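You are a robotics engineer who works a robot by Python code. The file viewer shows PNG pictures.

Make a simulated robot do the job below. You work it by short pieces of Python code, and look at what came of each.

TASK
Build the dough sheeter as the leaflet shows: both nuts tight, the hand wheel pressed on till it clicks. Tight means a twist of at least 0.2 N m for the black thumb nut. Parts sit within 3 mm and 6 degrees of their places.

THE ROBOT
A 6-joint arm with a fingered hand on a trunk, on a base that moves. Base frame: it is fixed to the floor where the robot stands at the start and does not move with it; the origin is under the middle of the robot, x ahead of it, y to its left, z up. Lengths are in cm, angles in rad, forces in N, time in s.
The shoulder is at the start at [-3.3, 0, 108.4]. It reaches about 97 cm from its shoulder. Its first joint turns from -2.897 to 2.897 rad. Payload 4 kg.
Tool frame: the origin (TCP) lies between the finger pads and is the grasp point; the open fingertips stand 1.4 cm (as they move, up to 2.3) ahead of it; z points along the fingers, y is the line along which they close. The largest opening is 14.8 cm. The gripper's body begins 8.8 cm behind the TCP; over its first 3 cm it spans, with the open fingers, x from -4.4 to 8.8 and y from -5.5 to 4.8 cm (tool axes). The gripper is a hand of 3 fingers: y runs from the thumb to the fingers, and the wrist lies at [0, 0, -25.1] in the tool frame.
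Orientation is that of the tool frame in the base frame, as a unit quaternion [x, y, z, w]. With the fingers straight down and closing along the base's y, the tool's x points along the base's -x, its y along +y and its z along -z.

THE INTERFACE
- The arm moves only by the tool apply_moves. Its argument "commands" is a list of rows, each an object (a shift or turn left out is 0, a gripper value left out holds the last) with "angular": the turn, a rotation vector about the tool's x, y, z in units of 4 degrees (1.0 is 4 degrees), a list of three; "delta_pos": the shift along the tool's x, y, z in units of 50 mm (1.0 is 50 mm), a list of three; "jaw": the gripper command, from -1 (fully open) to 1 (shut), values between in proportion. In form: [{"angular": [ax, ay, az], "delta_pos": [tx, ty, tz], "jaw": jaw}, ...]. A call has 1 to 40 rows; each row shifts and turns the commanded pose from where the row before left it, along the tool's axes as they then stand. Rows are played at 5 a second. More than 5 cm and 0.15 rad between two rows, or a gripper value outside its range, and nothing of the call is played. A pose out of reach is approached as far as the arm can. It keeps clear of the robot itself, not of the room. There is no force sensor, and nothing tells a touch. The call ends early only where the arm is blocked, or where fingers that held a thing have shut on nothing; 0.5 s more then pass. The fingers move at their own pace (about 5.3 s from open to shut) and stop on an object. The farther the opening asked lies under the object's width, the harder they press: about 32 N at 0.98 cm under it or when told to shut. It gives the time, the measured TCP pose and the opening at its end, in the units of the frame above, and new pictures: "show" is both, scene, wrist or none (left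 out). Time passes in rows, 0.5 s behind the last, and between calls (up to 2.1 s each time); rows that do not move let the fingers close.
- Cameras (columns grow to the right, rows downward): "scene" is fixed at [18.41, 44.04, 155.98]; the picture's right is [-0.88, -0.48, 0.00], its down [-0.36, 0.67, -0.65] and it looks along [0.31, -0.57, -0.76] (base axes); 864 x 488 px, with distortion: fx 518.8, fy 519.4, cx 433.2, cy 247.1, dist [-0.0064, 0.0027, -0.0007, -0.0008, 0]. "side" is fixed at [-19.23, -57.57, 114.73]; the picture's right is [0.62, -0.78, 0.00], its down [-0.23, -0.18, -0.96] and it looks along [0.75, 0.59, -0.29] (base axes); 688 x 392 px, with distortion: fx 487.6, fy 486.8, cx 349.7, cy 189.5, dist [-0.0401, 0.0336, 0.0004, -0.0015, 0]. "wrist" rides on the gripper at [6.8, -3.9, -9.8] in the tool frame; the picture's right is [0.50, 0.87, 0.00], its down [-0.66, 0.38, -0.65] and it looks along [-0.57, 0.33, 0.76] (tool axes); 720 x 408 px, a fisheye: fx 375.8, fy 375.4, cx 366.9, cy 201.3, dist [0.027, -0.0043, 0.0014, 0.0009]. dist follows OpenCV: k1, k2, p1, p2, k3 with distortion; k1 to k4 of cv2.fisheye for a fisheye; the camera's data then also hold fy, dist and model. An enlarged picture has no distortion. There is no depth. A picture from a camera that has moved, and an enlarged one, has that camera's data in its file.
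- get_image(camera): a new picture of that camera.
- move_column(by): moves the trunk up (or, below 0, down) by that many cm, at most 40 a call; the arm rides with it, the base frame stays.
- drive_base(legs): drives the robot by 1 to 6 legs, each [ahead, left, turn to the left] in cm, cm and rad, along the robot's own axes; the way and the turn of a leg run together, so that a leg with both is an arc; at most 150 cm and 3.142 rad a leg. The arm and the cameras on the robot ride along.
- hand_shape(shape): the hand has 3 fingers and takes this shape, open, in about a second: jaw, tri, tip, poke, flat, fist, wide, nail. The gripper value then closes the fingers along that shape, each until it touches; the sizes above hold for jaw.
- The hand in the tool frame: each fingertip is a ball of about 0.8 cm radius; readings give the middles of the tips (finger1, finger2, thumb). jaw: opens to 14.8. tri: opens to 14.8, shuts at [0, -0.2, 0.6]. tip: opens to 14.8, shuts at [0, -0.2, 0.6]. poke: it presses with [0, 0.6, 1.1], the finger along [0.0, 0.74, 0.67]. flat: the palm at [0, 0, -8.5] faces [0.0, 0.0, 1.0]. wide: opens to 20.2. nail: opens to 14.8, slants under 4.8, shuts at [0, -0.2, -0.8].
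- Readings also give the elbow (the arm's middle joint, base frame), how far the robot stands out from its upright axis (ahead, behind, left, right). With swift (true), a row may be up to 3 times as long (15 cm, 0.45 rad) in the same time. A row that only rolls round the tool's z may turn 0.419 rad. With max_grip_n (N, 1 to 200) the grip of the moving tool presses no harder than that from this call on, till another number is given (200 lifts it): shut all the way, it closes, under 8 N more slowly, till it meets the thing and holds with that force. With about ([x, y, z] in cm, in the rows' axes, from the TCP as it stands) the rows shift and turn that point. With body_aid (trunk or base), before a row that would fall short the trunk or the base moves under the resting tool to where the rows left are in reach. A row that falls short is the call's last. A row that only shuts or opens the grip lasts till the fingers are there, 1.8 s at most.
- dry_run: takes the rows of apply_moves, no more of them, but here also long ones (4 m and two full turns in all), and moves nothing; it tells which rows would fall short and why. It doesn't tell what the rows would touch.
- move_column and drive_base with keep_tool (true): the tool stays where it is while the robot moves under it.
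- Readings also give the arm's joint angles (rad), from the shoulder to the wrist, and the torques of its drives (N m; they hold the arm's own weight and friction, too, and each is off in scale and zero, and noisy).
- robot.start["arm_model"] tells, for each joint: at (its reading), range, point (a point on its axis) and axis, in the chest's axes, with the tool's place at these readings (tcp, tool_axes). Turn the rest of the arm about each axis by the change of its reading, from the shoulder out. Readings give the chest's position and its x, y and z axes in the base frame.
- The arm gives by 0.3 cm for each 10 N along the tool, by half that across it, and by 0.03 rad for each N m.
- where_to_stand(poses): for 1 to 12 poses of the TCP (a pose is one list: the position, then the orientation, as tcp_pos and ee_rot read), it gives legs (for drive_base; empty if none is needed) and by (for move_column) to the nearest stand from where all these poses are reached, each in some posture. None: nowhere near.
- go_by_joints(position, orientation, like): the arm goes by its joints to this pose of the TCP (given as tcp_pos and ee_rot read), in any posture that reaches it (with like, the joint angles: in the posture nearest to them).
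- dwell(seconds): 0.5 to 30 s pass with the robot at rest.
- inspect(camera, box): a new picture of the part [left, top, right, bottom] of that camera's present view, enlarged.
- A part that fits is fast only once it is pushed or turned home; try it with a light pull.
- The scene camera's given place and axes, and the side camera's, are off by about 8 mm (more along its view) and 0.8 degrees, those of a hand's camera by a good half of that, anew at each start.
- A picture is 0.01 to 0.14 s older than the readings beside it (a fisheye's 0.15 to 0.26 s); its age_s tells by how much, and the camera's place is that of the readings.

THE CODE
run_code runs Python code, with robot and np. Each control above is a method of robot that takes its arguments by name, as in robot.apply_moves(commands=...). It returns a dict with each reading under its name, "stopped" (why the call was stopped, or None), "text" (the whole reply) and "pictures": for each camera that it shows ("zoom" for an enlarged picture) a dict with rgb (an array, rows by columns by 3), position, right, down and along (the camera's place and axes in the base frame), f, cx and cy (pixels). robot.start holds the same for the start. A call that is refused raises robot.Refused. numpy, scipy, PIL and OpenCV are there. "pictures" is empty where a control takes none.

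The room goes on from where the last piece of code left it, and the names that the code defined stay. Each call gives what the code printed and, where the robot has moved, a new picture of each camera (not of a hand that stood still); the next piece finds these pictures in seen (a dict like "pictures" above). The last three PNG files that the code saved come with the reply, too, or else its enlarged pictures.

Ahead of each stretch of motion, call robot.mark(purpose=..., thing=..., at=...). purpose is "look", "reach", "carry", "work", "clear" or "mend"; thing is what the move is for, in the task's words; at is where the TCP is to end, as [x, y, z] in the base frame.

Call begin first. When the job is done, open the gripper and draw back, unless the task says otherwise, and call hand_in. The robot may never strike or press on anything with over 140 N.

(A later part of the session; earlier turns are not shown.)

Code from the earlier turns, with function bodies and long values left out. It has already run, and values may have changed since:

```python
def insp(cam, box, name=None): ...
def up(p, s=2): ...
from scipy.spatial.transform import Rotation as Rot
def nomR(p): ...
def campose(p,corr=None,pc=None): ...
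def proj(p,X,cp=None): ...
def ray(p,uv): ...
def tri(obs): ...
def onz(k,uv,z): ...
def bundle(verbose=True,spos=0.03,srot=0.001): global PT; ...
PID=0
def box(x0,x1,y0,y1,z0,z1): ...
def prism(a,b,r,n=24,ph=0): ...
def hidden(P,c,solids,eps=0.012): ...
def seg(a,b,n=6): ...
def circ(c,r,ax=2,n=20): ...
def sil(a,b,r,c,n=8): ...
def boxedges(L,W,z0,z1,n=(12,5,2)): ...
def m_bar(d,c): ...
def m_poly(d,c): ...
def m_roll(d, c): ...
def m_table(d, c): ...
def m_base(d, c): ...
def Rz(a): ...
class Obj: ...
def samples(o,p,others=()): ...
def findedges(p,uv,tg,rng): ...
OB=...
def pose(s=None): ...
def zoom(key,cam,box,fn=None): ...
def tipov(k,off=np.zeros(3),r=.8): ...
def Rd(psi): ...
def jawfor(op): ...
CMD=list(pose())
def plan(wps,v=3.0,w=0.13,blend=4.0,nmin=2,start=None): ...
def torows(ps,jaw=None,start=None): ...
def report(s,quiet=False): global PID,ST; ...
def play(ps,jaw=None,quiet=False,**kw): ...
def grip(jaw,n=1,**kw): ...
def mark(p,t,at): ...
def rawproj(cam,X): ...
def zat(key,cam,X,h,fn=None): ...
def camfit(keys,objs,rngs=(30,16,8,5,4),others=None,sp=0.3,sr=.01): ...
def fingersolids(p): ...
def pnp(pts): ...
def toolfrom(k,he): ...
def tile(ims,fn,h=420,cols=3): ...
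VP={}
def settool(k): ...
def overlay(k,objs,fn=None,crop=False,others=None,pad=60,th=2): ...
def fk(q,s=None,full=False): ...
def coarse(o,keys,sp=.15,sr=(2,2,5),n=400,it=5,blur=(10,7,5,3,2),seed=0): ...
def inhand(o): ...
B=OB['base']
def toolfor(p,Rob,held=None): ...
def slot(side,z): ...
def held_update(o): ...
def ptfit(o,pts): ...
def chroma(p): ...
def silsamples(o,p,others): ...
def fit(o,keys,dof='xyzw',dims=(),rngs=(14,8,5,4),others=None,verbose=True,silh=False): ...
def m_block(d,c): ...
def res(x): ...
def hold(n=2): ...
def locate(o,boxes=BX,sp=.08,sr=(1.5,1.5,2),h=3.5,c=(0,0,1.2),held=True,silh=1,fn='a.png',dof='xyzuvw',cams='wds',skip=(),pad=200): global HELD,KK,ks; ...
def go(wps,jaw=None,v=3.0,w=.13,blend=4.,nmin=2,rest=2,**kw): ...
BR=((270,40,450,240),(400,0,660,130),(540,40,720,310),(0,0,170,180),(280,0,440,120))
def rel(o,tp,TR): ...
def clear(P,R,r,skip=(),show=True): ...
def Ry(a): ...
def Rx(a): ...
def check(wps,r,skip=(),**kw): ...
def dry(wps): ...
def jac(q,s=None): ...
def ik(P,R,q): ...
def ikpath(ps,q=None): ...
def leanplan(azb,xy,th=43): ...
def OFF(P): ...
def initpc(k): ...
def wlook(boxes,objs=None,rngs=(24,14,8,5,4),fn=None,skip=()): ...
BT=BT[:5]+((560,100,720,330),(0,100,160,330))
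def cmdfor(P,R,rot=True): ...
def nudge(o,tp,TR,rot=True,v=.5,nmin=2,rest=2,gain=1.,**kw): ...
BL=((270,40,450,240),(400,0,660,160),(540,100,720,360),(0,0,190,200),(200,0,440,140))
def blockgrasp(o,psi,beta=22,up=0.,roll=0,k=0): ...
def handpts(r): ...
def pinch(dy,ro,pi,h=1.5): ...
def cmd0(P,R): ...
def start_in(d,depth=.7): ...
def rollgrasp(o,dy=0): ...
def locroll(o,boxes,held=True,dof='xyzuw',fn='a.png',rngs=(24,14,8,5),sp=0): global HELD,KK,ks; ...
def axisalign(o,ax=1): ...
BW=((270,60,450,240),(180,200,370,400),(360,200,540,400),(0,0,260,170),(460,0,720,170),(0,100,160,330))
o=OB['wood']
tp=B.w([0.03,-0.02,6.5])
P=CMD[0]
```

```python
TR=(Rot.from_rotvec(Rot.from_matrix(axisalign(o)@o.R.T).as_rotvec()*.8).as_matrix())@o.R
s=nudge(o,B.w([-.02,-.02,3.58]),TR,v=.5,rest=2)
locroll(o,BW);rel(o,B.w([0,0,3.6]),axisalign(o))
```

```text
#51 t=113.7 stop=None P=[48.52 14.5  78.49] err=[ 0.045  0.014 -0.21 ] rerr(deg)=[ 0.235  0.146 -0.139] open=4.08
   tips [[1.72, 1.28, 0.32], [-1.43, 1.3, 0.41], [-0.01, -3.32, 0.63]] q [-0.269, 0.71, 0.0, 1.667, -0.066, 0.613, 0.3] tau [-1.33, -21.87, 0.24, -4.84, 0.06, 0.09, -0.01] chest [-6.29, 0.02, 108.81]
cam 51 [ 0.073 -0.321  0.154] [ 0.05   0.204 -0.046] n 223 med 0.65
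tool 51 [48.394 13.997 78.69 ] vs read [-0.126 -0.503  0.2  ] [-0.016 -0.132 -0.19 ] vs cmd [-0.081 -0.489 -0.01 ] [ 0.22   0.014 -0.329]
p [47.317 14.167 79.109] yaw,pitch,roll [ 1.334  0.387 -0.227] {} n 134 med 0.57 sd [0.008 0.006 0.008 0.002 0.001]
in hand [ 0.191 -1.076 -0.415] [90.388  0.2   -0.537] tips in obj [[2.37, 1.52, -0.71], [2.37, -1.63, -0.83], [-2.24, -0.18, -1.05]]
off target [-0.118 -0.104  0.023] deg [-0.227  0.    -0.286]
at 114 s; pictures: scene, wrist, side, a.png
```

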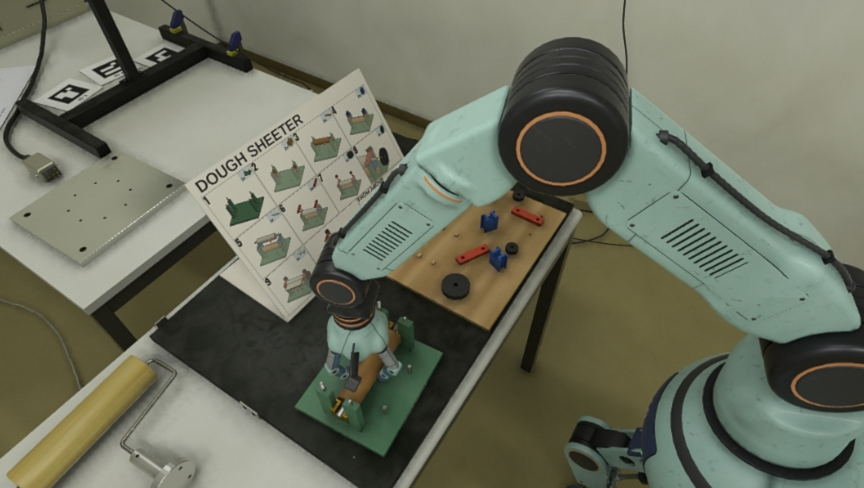

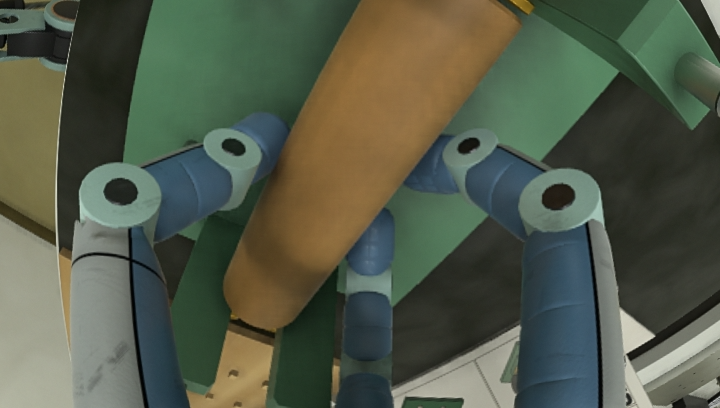

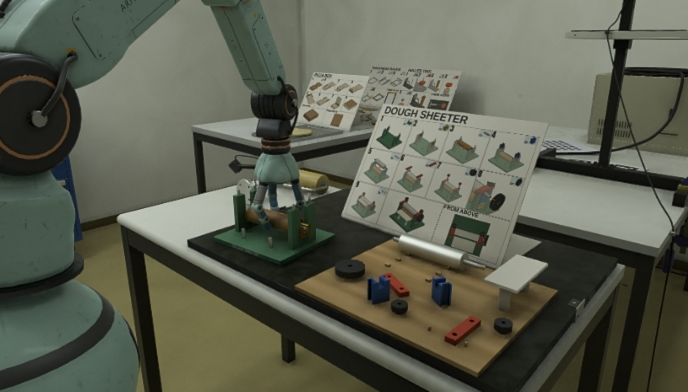

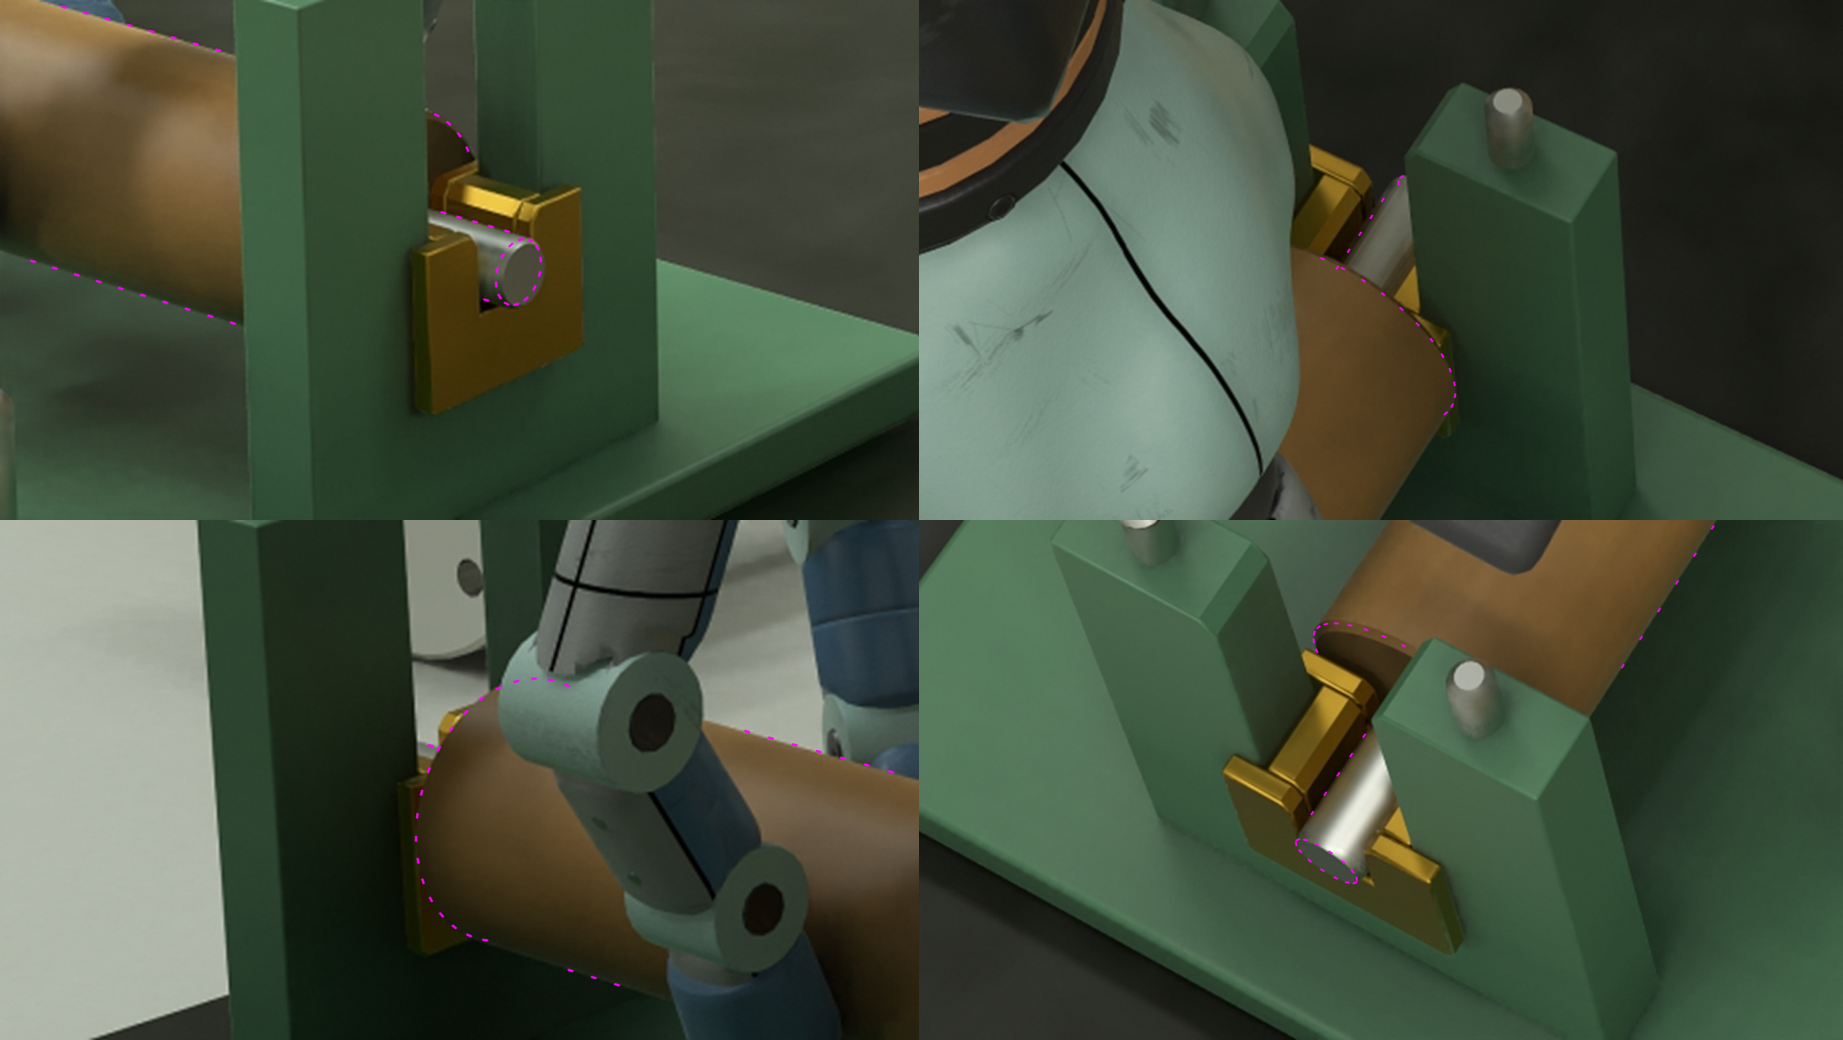

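```python
OB['wood'].p=B.w([-.03,-.05,3.6]);OB['wood'].R=B.R.copy()
o=OB['u1']
Pg,Rg=blockgrasp(o,o.eul()[0],22,up=.25);Pc,Rc=cmd0(Pg,Rg);print(Pg,Pc)
wps=[(CMD[0]+[0,0,5],None),(np.array([45,7,89.5]),Rd(-70)),(Pc+[0,0,5],Rc),(Pc,Rc)]
ps=plan(wps,v=2.6,blend=3);print(len(ps));ikpath(ps);check(wps[:2],4.0,blend=3);check(wps,2.75,skip=['wood'],blend=3)
o2=OB['u2']
for psi in (54.2,-125.8):
    P2,R2=blockgrasp(o2,psi,22,up=.25);print(psi,clear(P2,R2,2.75));ikpath(plan([(P2+[0,0,5],R2),(P2,R2)],start=(Pc,Rc)),ikpath(ps)[-1])
```

```text
[ 39.728 -17.95   78.996] [ 39.844 -17.796  78.916]
20
end q [ 0.4   0.78  0.    1.57  0.09  1.03 -1.59] limit margin 0.70 min|q6| 0.61 max step 0.18 err 0.01
clearance {'wood': 0.41, 'base': -0.02, 'zmin': 77.48}
clearance {'base': 0.73, 'zmin': 76.63, 'u1': 0.11, 'b1': 1.03, 'n1': 1.2}
54.2 {'u2': 0.42, 'zmin': 76.73}
end q [ 0.4   0.78  0.    1.57  0.09  1.03 -1.59] limit margin 0.70 min|q6| 0.61 max step 0.18 err 0.01
end q [ 0.33  0.79  0.    1.54 -0.43  0.82 -2.52] limit margin 0.45 min|q6| 0.82 max step 0.09 err 0.01
-125.8 {'u2': 0.42, 'zmin': 76.73}
end q [ 0.4   0.78  0.    1.57  0.09  1.03 -1.59] limit margin 0.70 min|q6| 0.61 max step 0.18 err 0.01
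end q [ 0.67  0.79  0.    1.59  0.72  0.79 -0.6 ] limit margin 0.94 min|q6| 0.79 max step 0.08 err 0.01
at 114 s; pictures: none, as the robot has not moved
```

```python
wps=[(CMD[0]+[-.5,0,9.5],None),(np.array([44.5,5,89.8]),Rd(-70)),(Pc+[0,0,5],Rc),(Pc+[0,0,.5],Rc)]
check(wps[:2],4.0,blend=3)
ps=plan(wps,v=2.6,blend=3);print(len(ps))
mark('clear','wooden roller',wps[0][0])
s=play(hold(1),jaw=jawfor(6.4))
mark('reach','blue block',Pc)
s=play(ps+[ps[-1]]*2,jaw=lambda i,n: jawfor(6.4) if i<5 else jawfor(3.9))
locate(o,BT,sp=0,held=False,c=(0,0,2),dof='xyw');print(VP[PID][0]-Pg)
```

```text
clearance {'wood': 0.34, 'base': 0.87, 'zmin': 77.47}
21
#52 t=114.7 stop=None P=[48.52 14.51 78.49] err=[ 0.045  0.024 -0.21 ] rerr(deg)=[ 0.315  0.228 -0.139] open=6.46
   tips [[3.53, 2.04, 0.62], [-3.5, 2.02, 0.6], [-0.02, -3.96, 0.65]] q [-0.269, 0.71, 0.0, 1.665, -0.065, 0.613, 0.3] tau [-1.25, -20.43, 0.03, -4.77, 0.07, 0.02, 0.01] chest [-6.3, 0.02, 108.81]
#53 t=119.4 stop=None P=[ 40.16 -17.65  79.19] err=[ 0.316  0.146 -0.226] rerr(deg)=[ 0.185  0.007 -0.338] open=3.87
   tips [[2.39, 1.39, 0.54], [-2.41, 1.43, 0.62], [0.01, -2.86, 0.54]] q [0.398, 0.782, 0.0, 1.562, 0.098, 1.033, -1.581] tau [0.93, -21.58, 0.17, -4.59, 0.04, 0.38, 0.0] chest [-6.31, 0.02, 108.81]
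cam 53 [-0.126 -0.066  0.267] [0.029 0.112 0.012] n 747 med 0.52
tool 53 [ 39.861 -17.889  79.437] vs read [-0.299 -0.239  0.247] [ 0.093  0.033 -0.162] vs cmd [ 0.018 -0.093  0.021] [ 0.278  0.041 -0.5  ]
p [ 39.24  -18.427  75.135] yaw,pitch,roll [-26.061   0.      0.   ] {} n 187 med 1.09 sd [0.003 0.003 0.003]
in hand [-1.326 -0.767  4.103] [  0.523 -22.1    -0.311] tips in obj [[-2.08, 2.17, 4.7], [2.33, 2.17, 2.82], [0.09, -2.1, 3.8]]
[0.134 0.061 0.441]
at 119 s; pictures: scene, wrist, side, a.png
```

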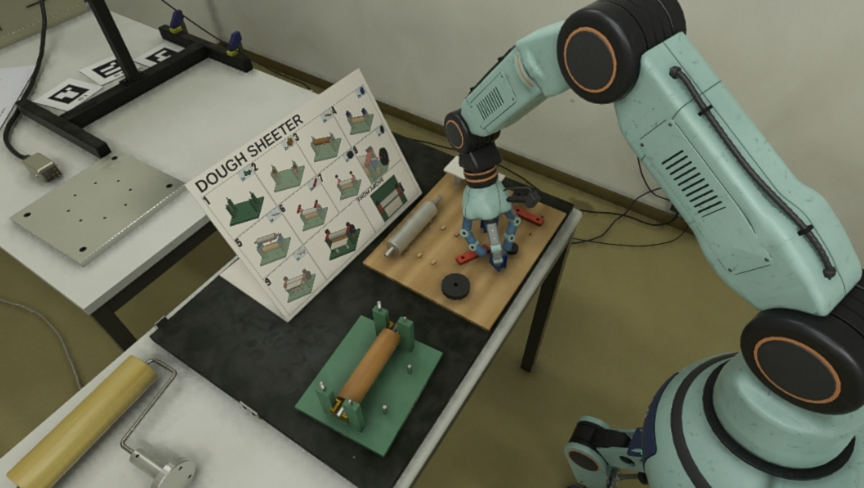

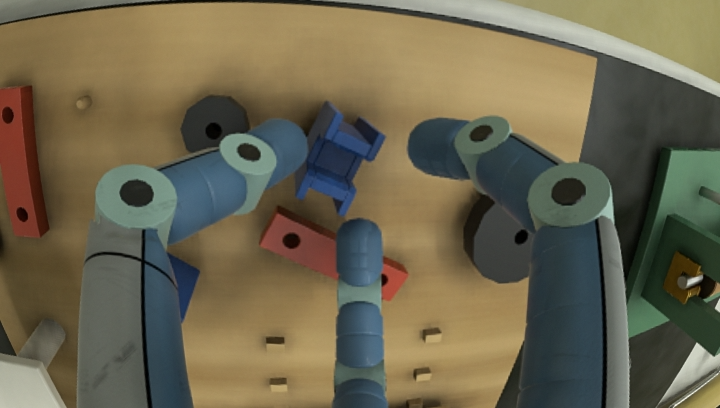

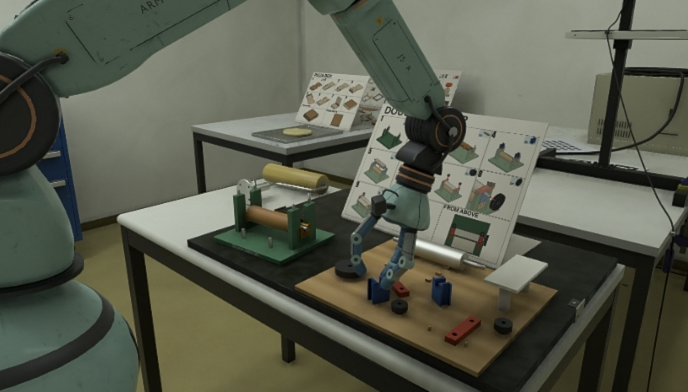

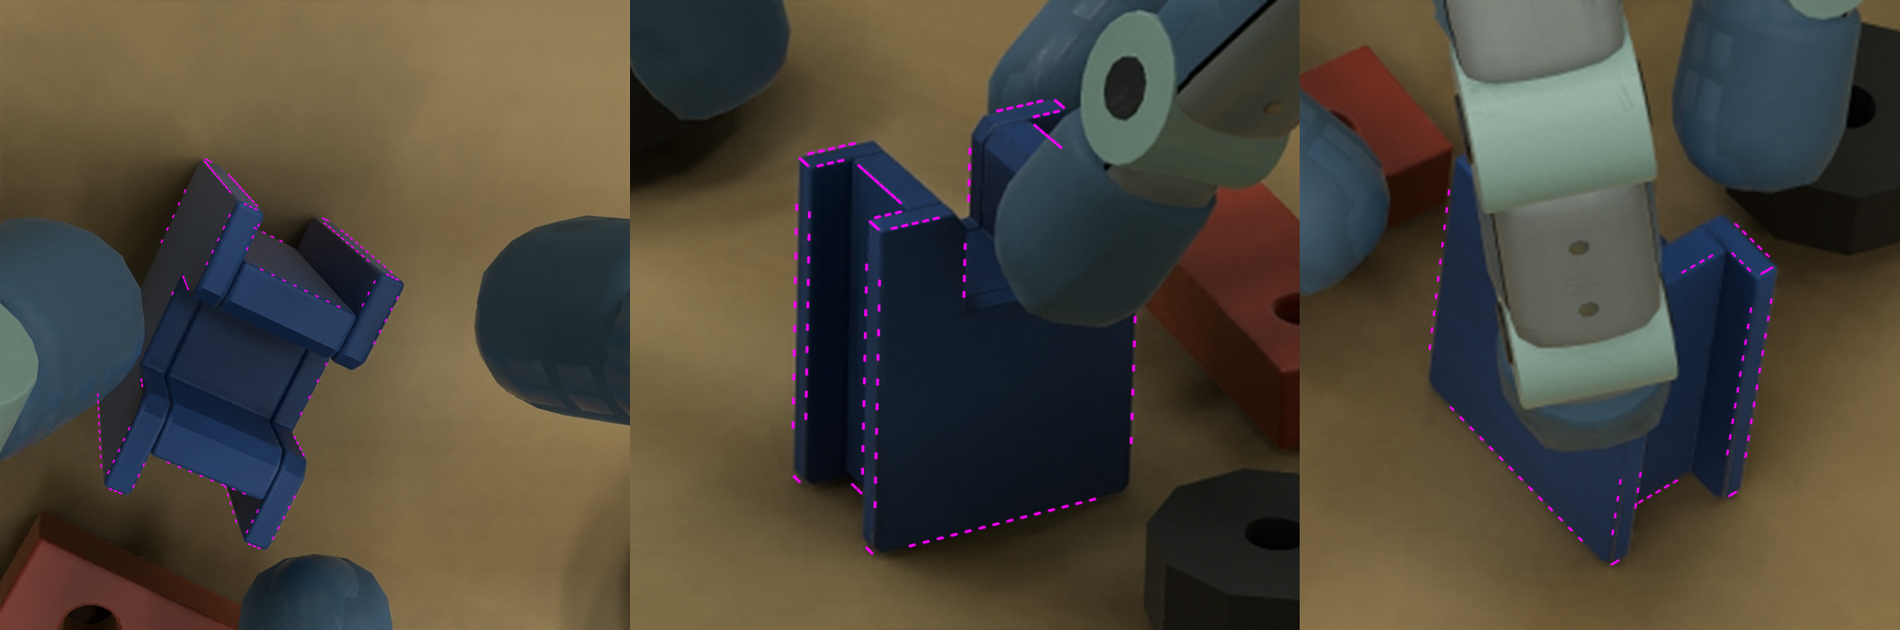

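```python
P=CMD[0]+o.R@[-.15,-.02,-.8]
ps=plan([(P,None)],v=.6);print(len(ps))
s=play(ps+[ps[-1]]*7,jaw=lambda i,n: jawfor(3.9) if i<1 else 1,max_grip_n=5)
mark('carry','blue block',slot(-1,8.5))
s=go([(P+[0,0,.9],None)],v=.7,rest=2)
locate(o,BT,sp=.08,held=False if False else False,c=(0,0,2)) if False else None
o.p=o.p+[0,0,.8]
locate(o,BT,sp=.15,sr=(3,3,4),held=False,c=(0,0,2))
```

```text
4
#54 t=122.0 stop=None P=[ 39.86 -17.74  78.46] err=[ 0.16   0.008 -0.156] rerr(deg)=[ 0.02  -0.092  0.163] open=2.23
   tips [[1.6, 1.02, 0.51], [-1.54, 1.04, 0.51], [-0.04, -1.84, 0.6]] q [0.396, 0.791, 0.0, 1.567, 0.094, 1.018, -1.587] tau [1.01, -20.05, -0.29, -4.29, -0.09, 0.26, -0.06] chest [-6.32, 0.03, 108.82]
#55 t=123.1 stop=None P=[ 39.81 -17.67  79.33] err=[ 0.11   0.078 -0.186] rerr(deg)=[ 0.13  -0.118  0.142] open=2.2
   tips [[1.51, 0.92, 0.5], [-1.54, 1.04, 0.51], [-0.04, -1.84, 0.6]] q [0.398, 0.773, 0.0, 1.573, 0.093, 1.03, -1.588] tau [0.9, -20.79, 0.14, -4.91, 0.02, 0.52, -0.03] chest [-6.3, 0.02, 108.81]
cam 55 [-0.081  0.041  0.153] [0.006 0.024 0.084] n 740 med 0.51
tool 55 [ 39.674 -17.896  79.58 ] vs read [-0.136 -0.226  0.25 ] [ 0.021 -0.016 -0.185] vs cmd [-0.026 -0.148  0.064] [ 0.151 -0.134 -0.042]
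p [ 39.29  -18.327  75.942] yaw,pitch,roll [-26.274   0.616   0.666] {} n 155 med 0.66 sd [0.007 0.007 0.008 0.003 0.004 0.003]
in hand [-1.211 -0.561  3.433] [ -0.201 -21.273   0.663] tips in obj [[-1.48, 1.51, 3.7], [1.36, 1.63, 2.59], [-0.06, -1.25, 3.08]]
at 123 s; pictures: scene, wrist, side, a.png
```

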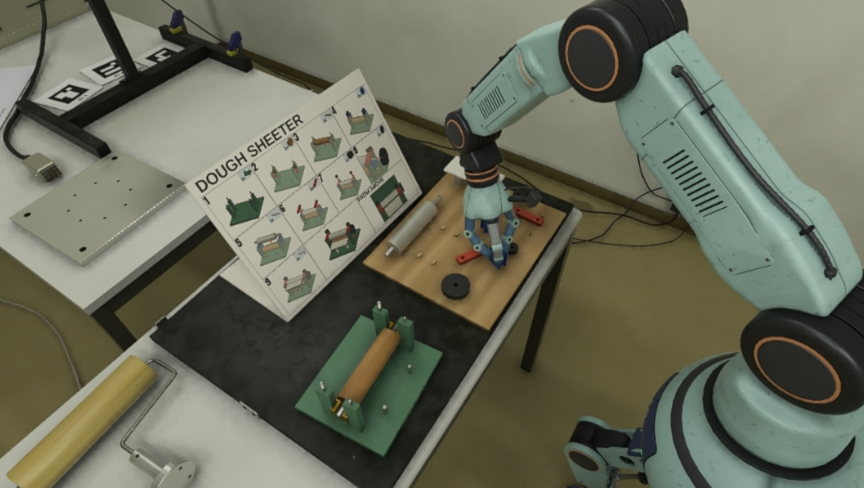

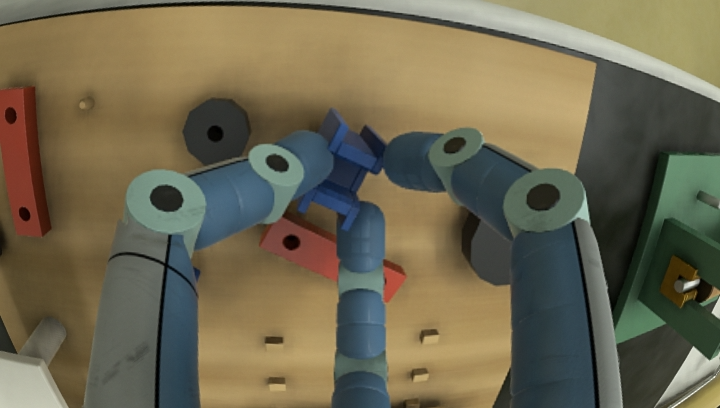

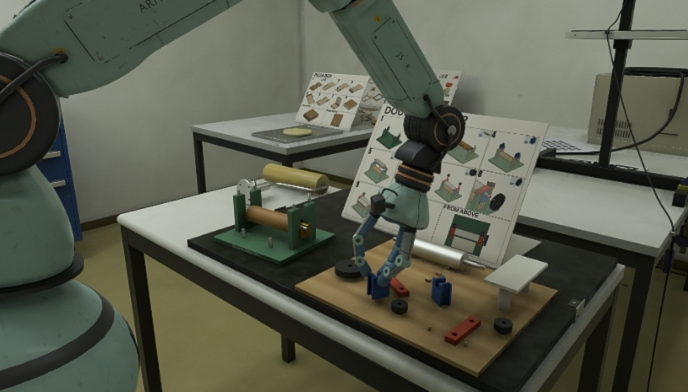

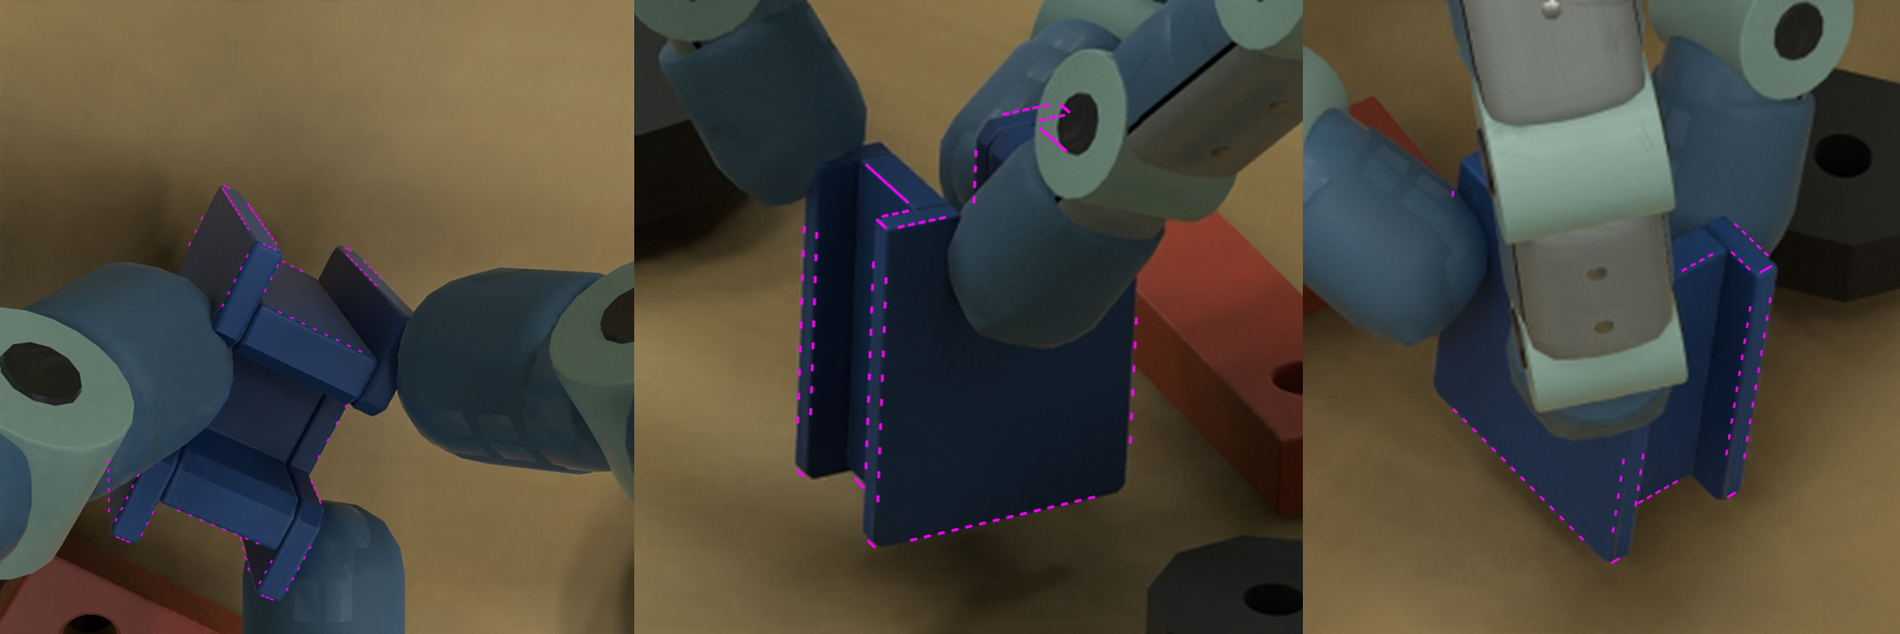

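```python
Pt,Rt=toolfor(slot(-1,8.259+.7),B.R);Pc,Rc=cmd0(Pt,Rt)
wps=[(CMD[0]+[0,1.5,6],None),(Pc+[-.5,-6,3],Rc),(Pc+[0,0,2.4],Rc),(Pc,Rc)]
ps=plan(wps,v=2.0,blend=3);print(len(ps));ikpath(ps)
s=play(ps+[ps[-1]]*2)
locate(o,BR,c=(0,0,1.6));rel(o,slot(-1,8.259),B.R)
```

```text
20
end q [-0.13  0.71  0.    1.35  0.    1.29 -1.47] limit margin 0.68 min|q6| 1.03 max step 0.04 err 0.01
#56 t=127.6 stop=None P=[48.08  7.26 87.67] err=[ 0.158  0.018 -0.328] rerr(deg)=[-0.085 -0.177 -0.077] open=2.06
   tips [[1.51, 0.92, 0.5], [-1.58, 0.95, 0.53], [-0.04, -1.84, 0.6]] q [-0.131, 0.716, 0.0, 1.354, 0.003, 1.278, -1.468] tau [-1.19, -21.65, -0.16, -5.9, 0.02, 0.36, 0.03] chest [-6.31, 0.02, 108.81]
cam 56 [-0.116 -0.129  0.175] [-0.177  0.086  0.014] n 628 med 0.6
tool 56 [47.805  6.795 87.948] vs read [-0.275 -0.465  0.278] [ 0.045  0.179 -0.322] vs cmd [-0.117 -0.447 -0.05 ] [-0.041  0.002 -0.398]
p [47.727  6.055 84.268] yaw,pitch,roll [ 0.926 -0.253 -2.216] {} n 158 med 0.71 sd [0.006 0.008 0.009 0.004 0.003 0.003]
in hand [-1.248 -0.689  3.474] [ -0.707 -21.526  -1.198] tips in obj [[-1.49, 1.5, 3.82], [1.37, 1.59, 2.66], [-0.06, -1.23, 3.09]]
off target [ 0.063 -0.272  0.522] deg [-2.218 -0.24  -0.7  ]
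at 128 s; pictures: scene, wrist, side, a.png
```

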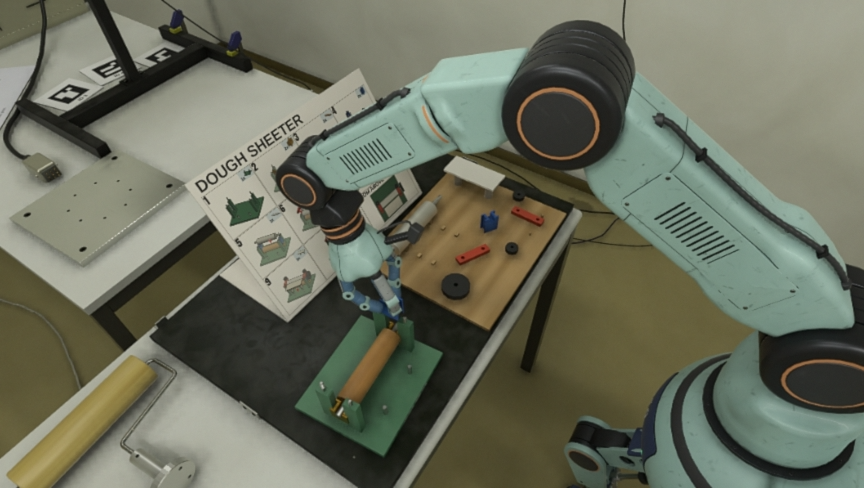

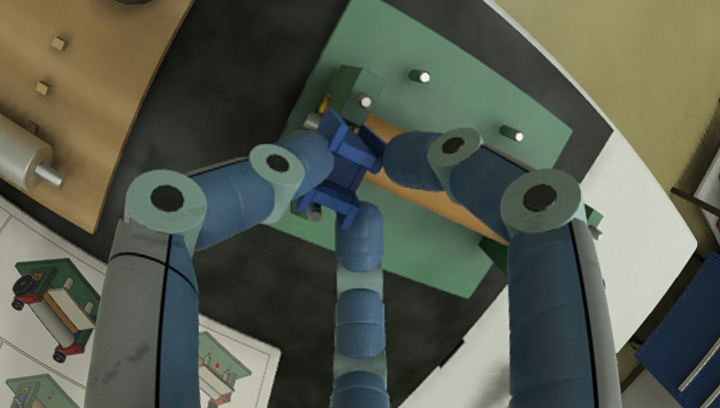

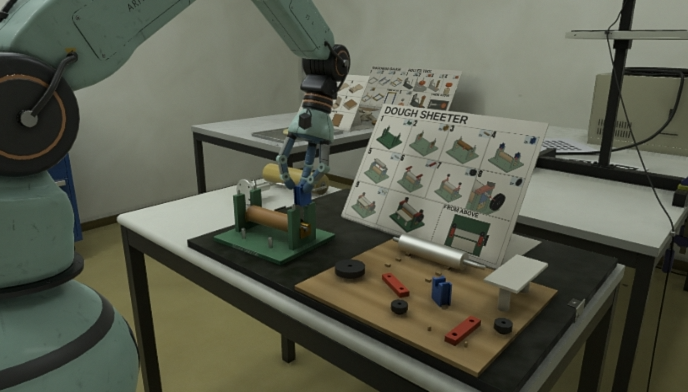

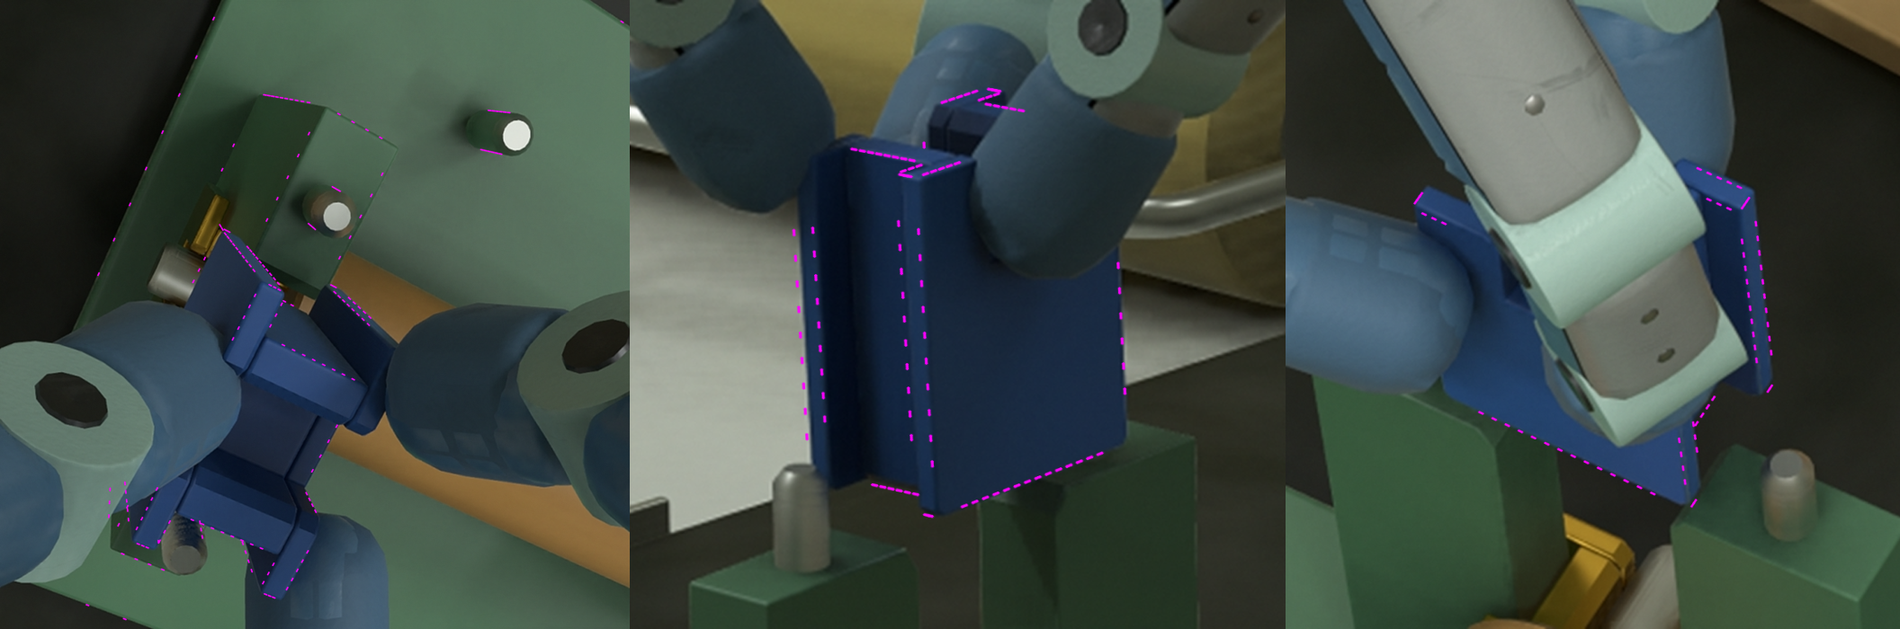

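```python
s=nudge(o,slot(-1,8.259+.15),B.R,gain=.8,v=.4)
locate(o,BR,c=(0,0,1.6));rel(o,slot(-1,8.259),B.R)
```

```text
#57 t=128.7 stop=None P=[47.91  7.3  87.45] err=[ 0.033 -0.017 -0.275] rerr(deg)=[ 0.053 -0.187 -0.056] open=2.06
   tips [[1.51, 0.92, 0.5], [-1.58, 0.95, 0.53], [-0.04, -1.84, 0.6]] q [-0.12, 0.719, 0.0, 1.358, 0.033, 1.272, -1.517] tau [-1.09, -22.17, 0.25, -5.9, 0.04, 0.41, 0.0] chest [-6.31, 0.02, 108.81]
cam 57 [-0.053 -0.072  0.148] [-0.052  0.09  -0.064] n 537 med 0.78
tool 57 [47.74   6.932 87.659] vs read [-0.17  -0.368  0.209] [ 0.01   0.115 -0.104] vs cmd [-0.136 -0.385 -0.067] [ 0.062 -0.072 -0.16 ]
p [47.662  6.358 83.967] yaw,pitch,roll [ 2.043 -0.321  0.859] {} n 163 med 0.94 sd [0.007 0.009 0.007 0.004 0.002 0.003]
in hand [-1.245 -0.67   3.459] [ -0.503 -21.749  -0.516] tips in obj [[-1.48, 1.53, 3.79], [1.38, 1.6, 2.62], [-0.05, -1.21, 3.09]]
off target [0.006 0.033 0.222] deg [ 0.86  -0.318  0.424]
at 129 s; pictures: scene, wrist, side, a.png
```

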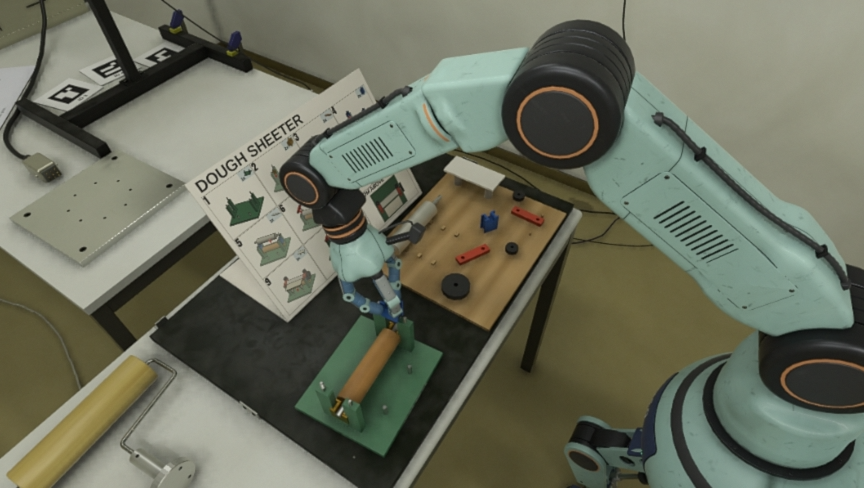

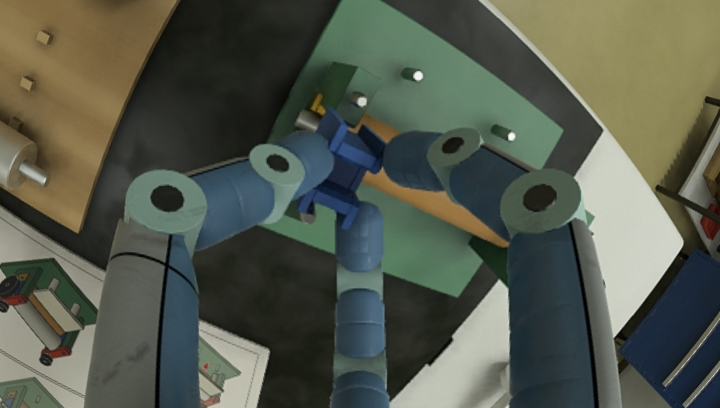

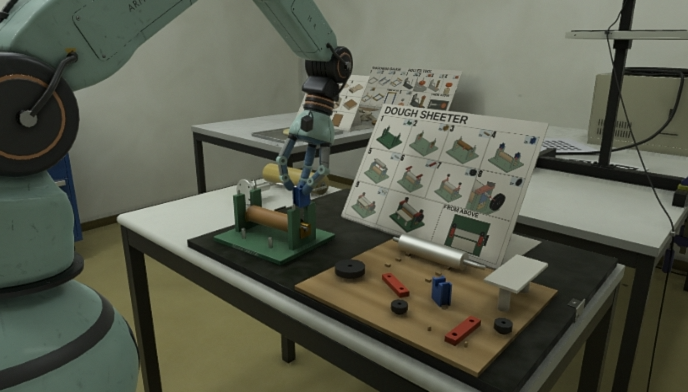

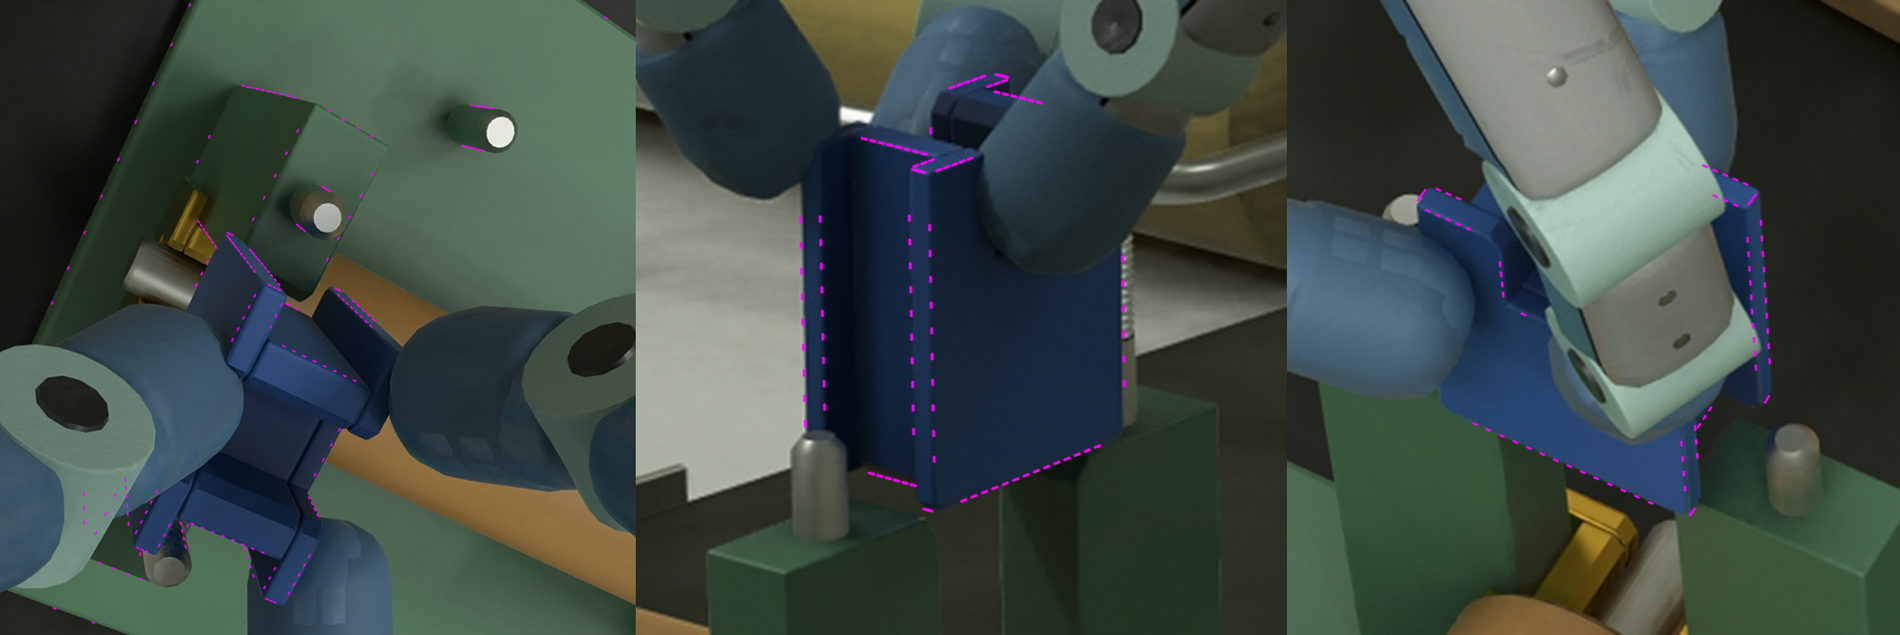

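```python
s=go([(CMD[0]+[0,-.015,-.8],None)],v=.4)
locate(o,BR,c=(0,0,1.6));rel(o,slot(-1,8.259),B.R)
```

```text
#58 t=130.2 stop=None P=[47.94  7.4  86.71] err=[ 0.063  0.098 -0.215] rerr(deg)=[ 0.053 -0.187 -0.056] open=2.12
   tips [[1.51, 0.92, 0.5], [-1.65, 0.93, 0.51], [-0.04, -1.84, 0.6]] q [-0.12, 0.731, 0.0, 1.358, 0.033, 1.258, -1.517] tau [-0.95, -22.06, 0.28, -5.82, 0.1, 0.41, -0.02] chest [-6.31, 0.02, 108.81]
cam 58 [-0.06  -0.258  0.123] [-0.052  0.029 -0.034] n 527 med 0.6
tool 58 [47.749  6.923 86.874] vs read [-0.191 -0.477  0.164] [ 0.005  0.1   -0.145] vs cmd [-0.128 -0.379 -0.051] [ 0.058 -0.087 -0.201]
p [47.7    6.367 83.2  ] yaw,pitch,roll [ 1.884 -0.783  1.203] {} n 151 med 1.14 sd [0.008 0.011 0.007 0.004 0.003 0.003]
in hand [-1.267 -0.653  3.433] [ -0.618 -22.2    -0.125] tips in obj [[-1.48, 1.53, 3.77], [1.44, 1.58, 2.57], [-0.05, -1.21, 3.08]]
off target [ 0.045  0.041 -0.546] deg [ 1.205 -0.78   0.271]
at 130 s; pictures: scene, wrist, side, a.png
```

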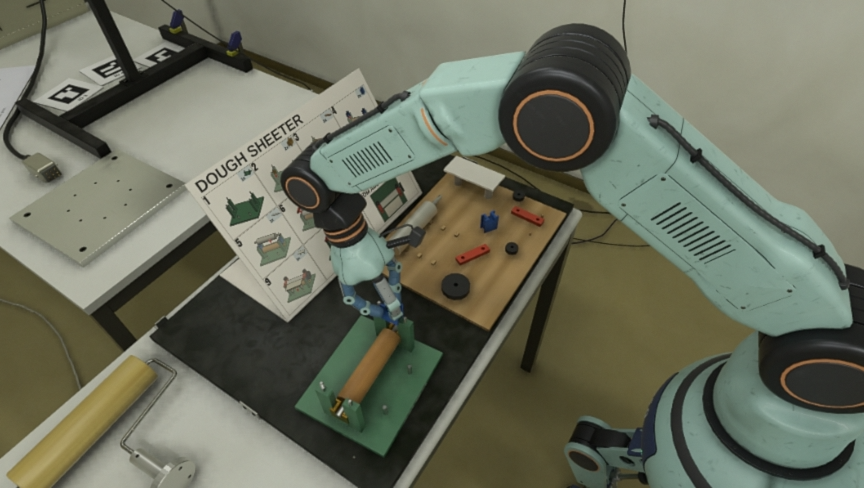

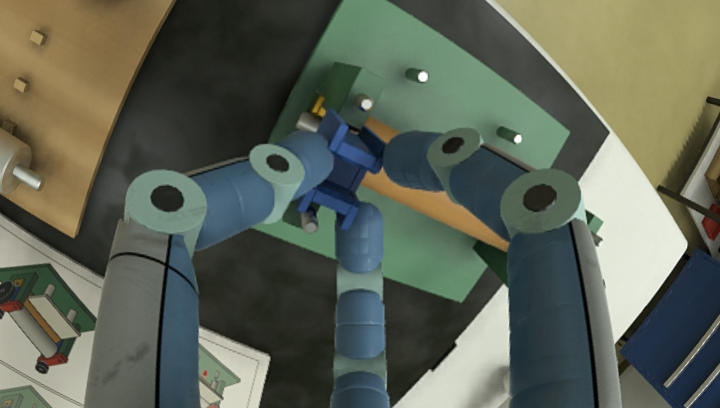

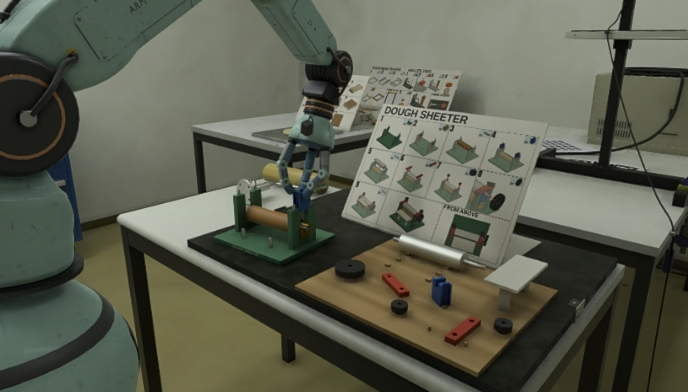

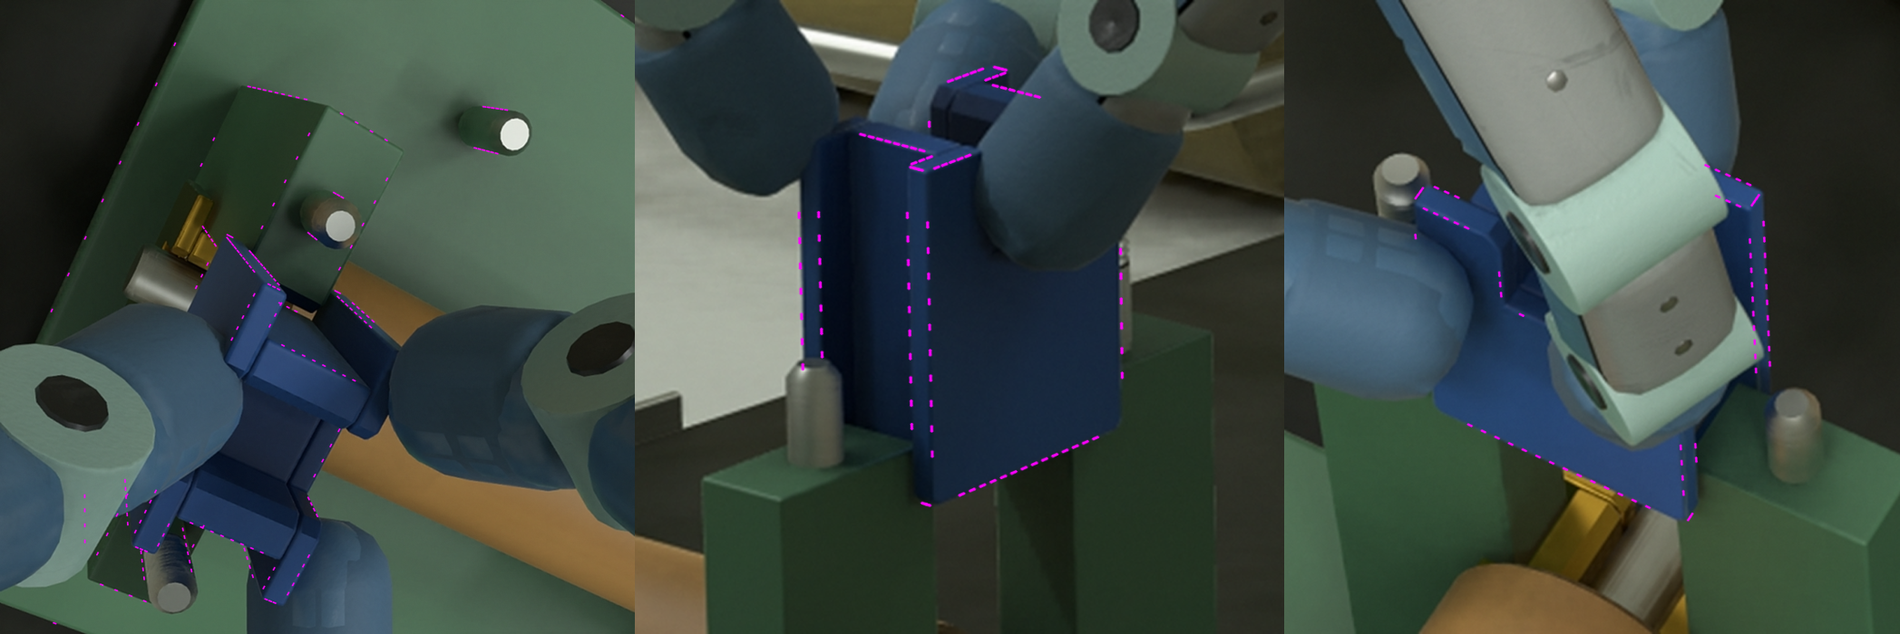

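```python
Pt,Rt=toolfor(slot(-1,4.29),B.R);print(clear(Pt,Rt,1.85,skip=['u1']),clear(Pt,Rt,2.6,skip=['u1']))
TR=(Rot.from_rotvec(Rot.from_matrix(B.R@o.R.T).as_rotvec()*.7).as_matrix())@o.R
s=nudge(o,slot(-1,4.32)+[0,-.03,0],TR,v=.7)
locate(o,BL,c=(0,0,1.6));rel(o,slot(-1,4.29),B.R)
```

```text
{'wood': 0.91, 'base': 0.13, 'zmin': 81.45} {'wood': 0.99, 'base': 0.49, 'zmin': 81.21}
#59 t=132.1 stop=None P=[47.81  7.1  83.93] err=[-0.058 -0.185  0.407] rerr(deg)=[-0.317 -0.037 -0.091] open=2.21
   tips [[1.41, 1.1, 0.54], [-1.31, 1.1, 0.46], [0.03, -1.71, 0.5]] q [-0.124, 0.791, 0.0, 1.339, 0.017, 1.236, -1.497] tau [-2.7, -13.26, 0.31, -3.17, 0.77, -1.7, -0.09] chest [-6.46, -0.1, 108.89]
cam 59 [-0.072 -0.115  0.067] [ 0.053 -0.009 -0.034] n 464 med 0.51
tool 59 [47.704  6.839 84.182] vs read [-0.106 -0.261  0.252] [ 0.1    0.016 -0.155] vs cmd [-0.164 -0.447  0.659] [-0.217 -0.02  -0.246]
p [47.631  6.388 80.829] yaw,pitch,roll [ 1.522 -0.081  1.754] {} n 123 med 1.19 sd [0.01  0.011 0.013 0.005 0.004 0.005]
in hand [-1.172 -0.473  3.138] [ -0.764 -22.125   1.592] tips in obj [[-1.43, 1.63, 3.34], [1.12, 1.64, 2.39], [-0.1, -1.17, 2.92]]
off target [-0.024  0.064  1.053] deg [ 1.754 -0.082 -0.098]
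at 132 s; pictures: scene, wrist, side, a.png
```

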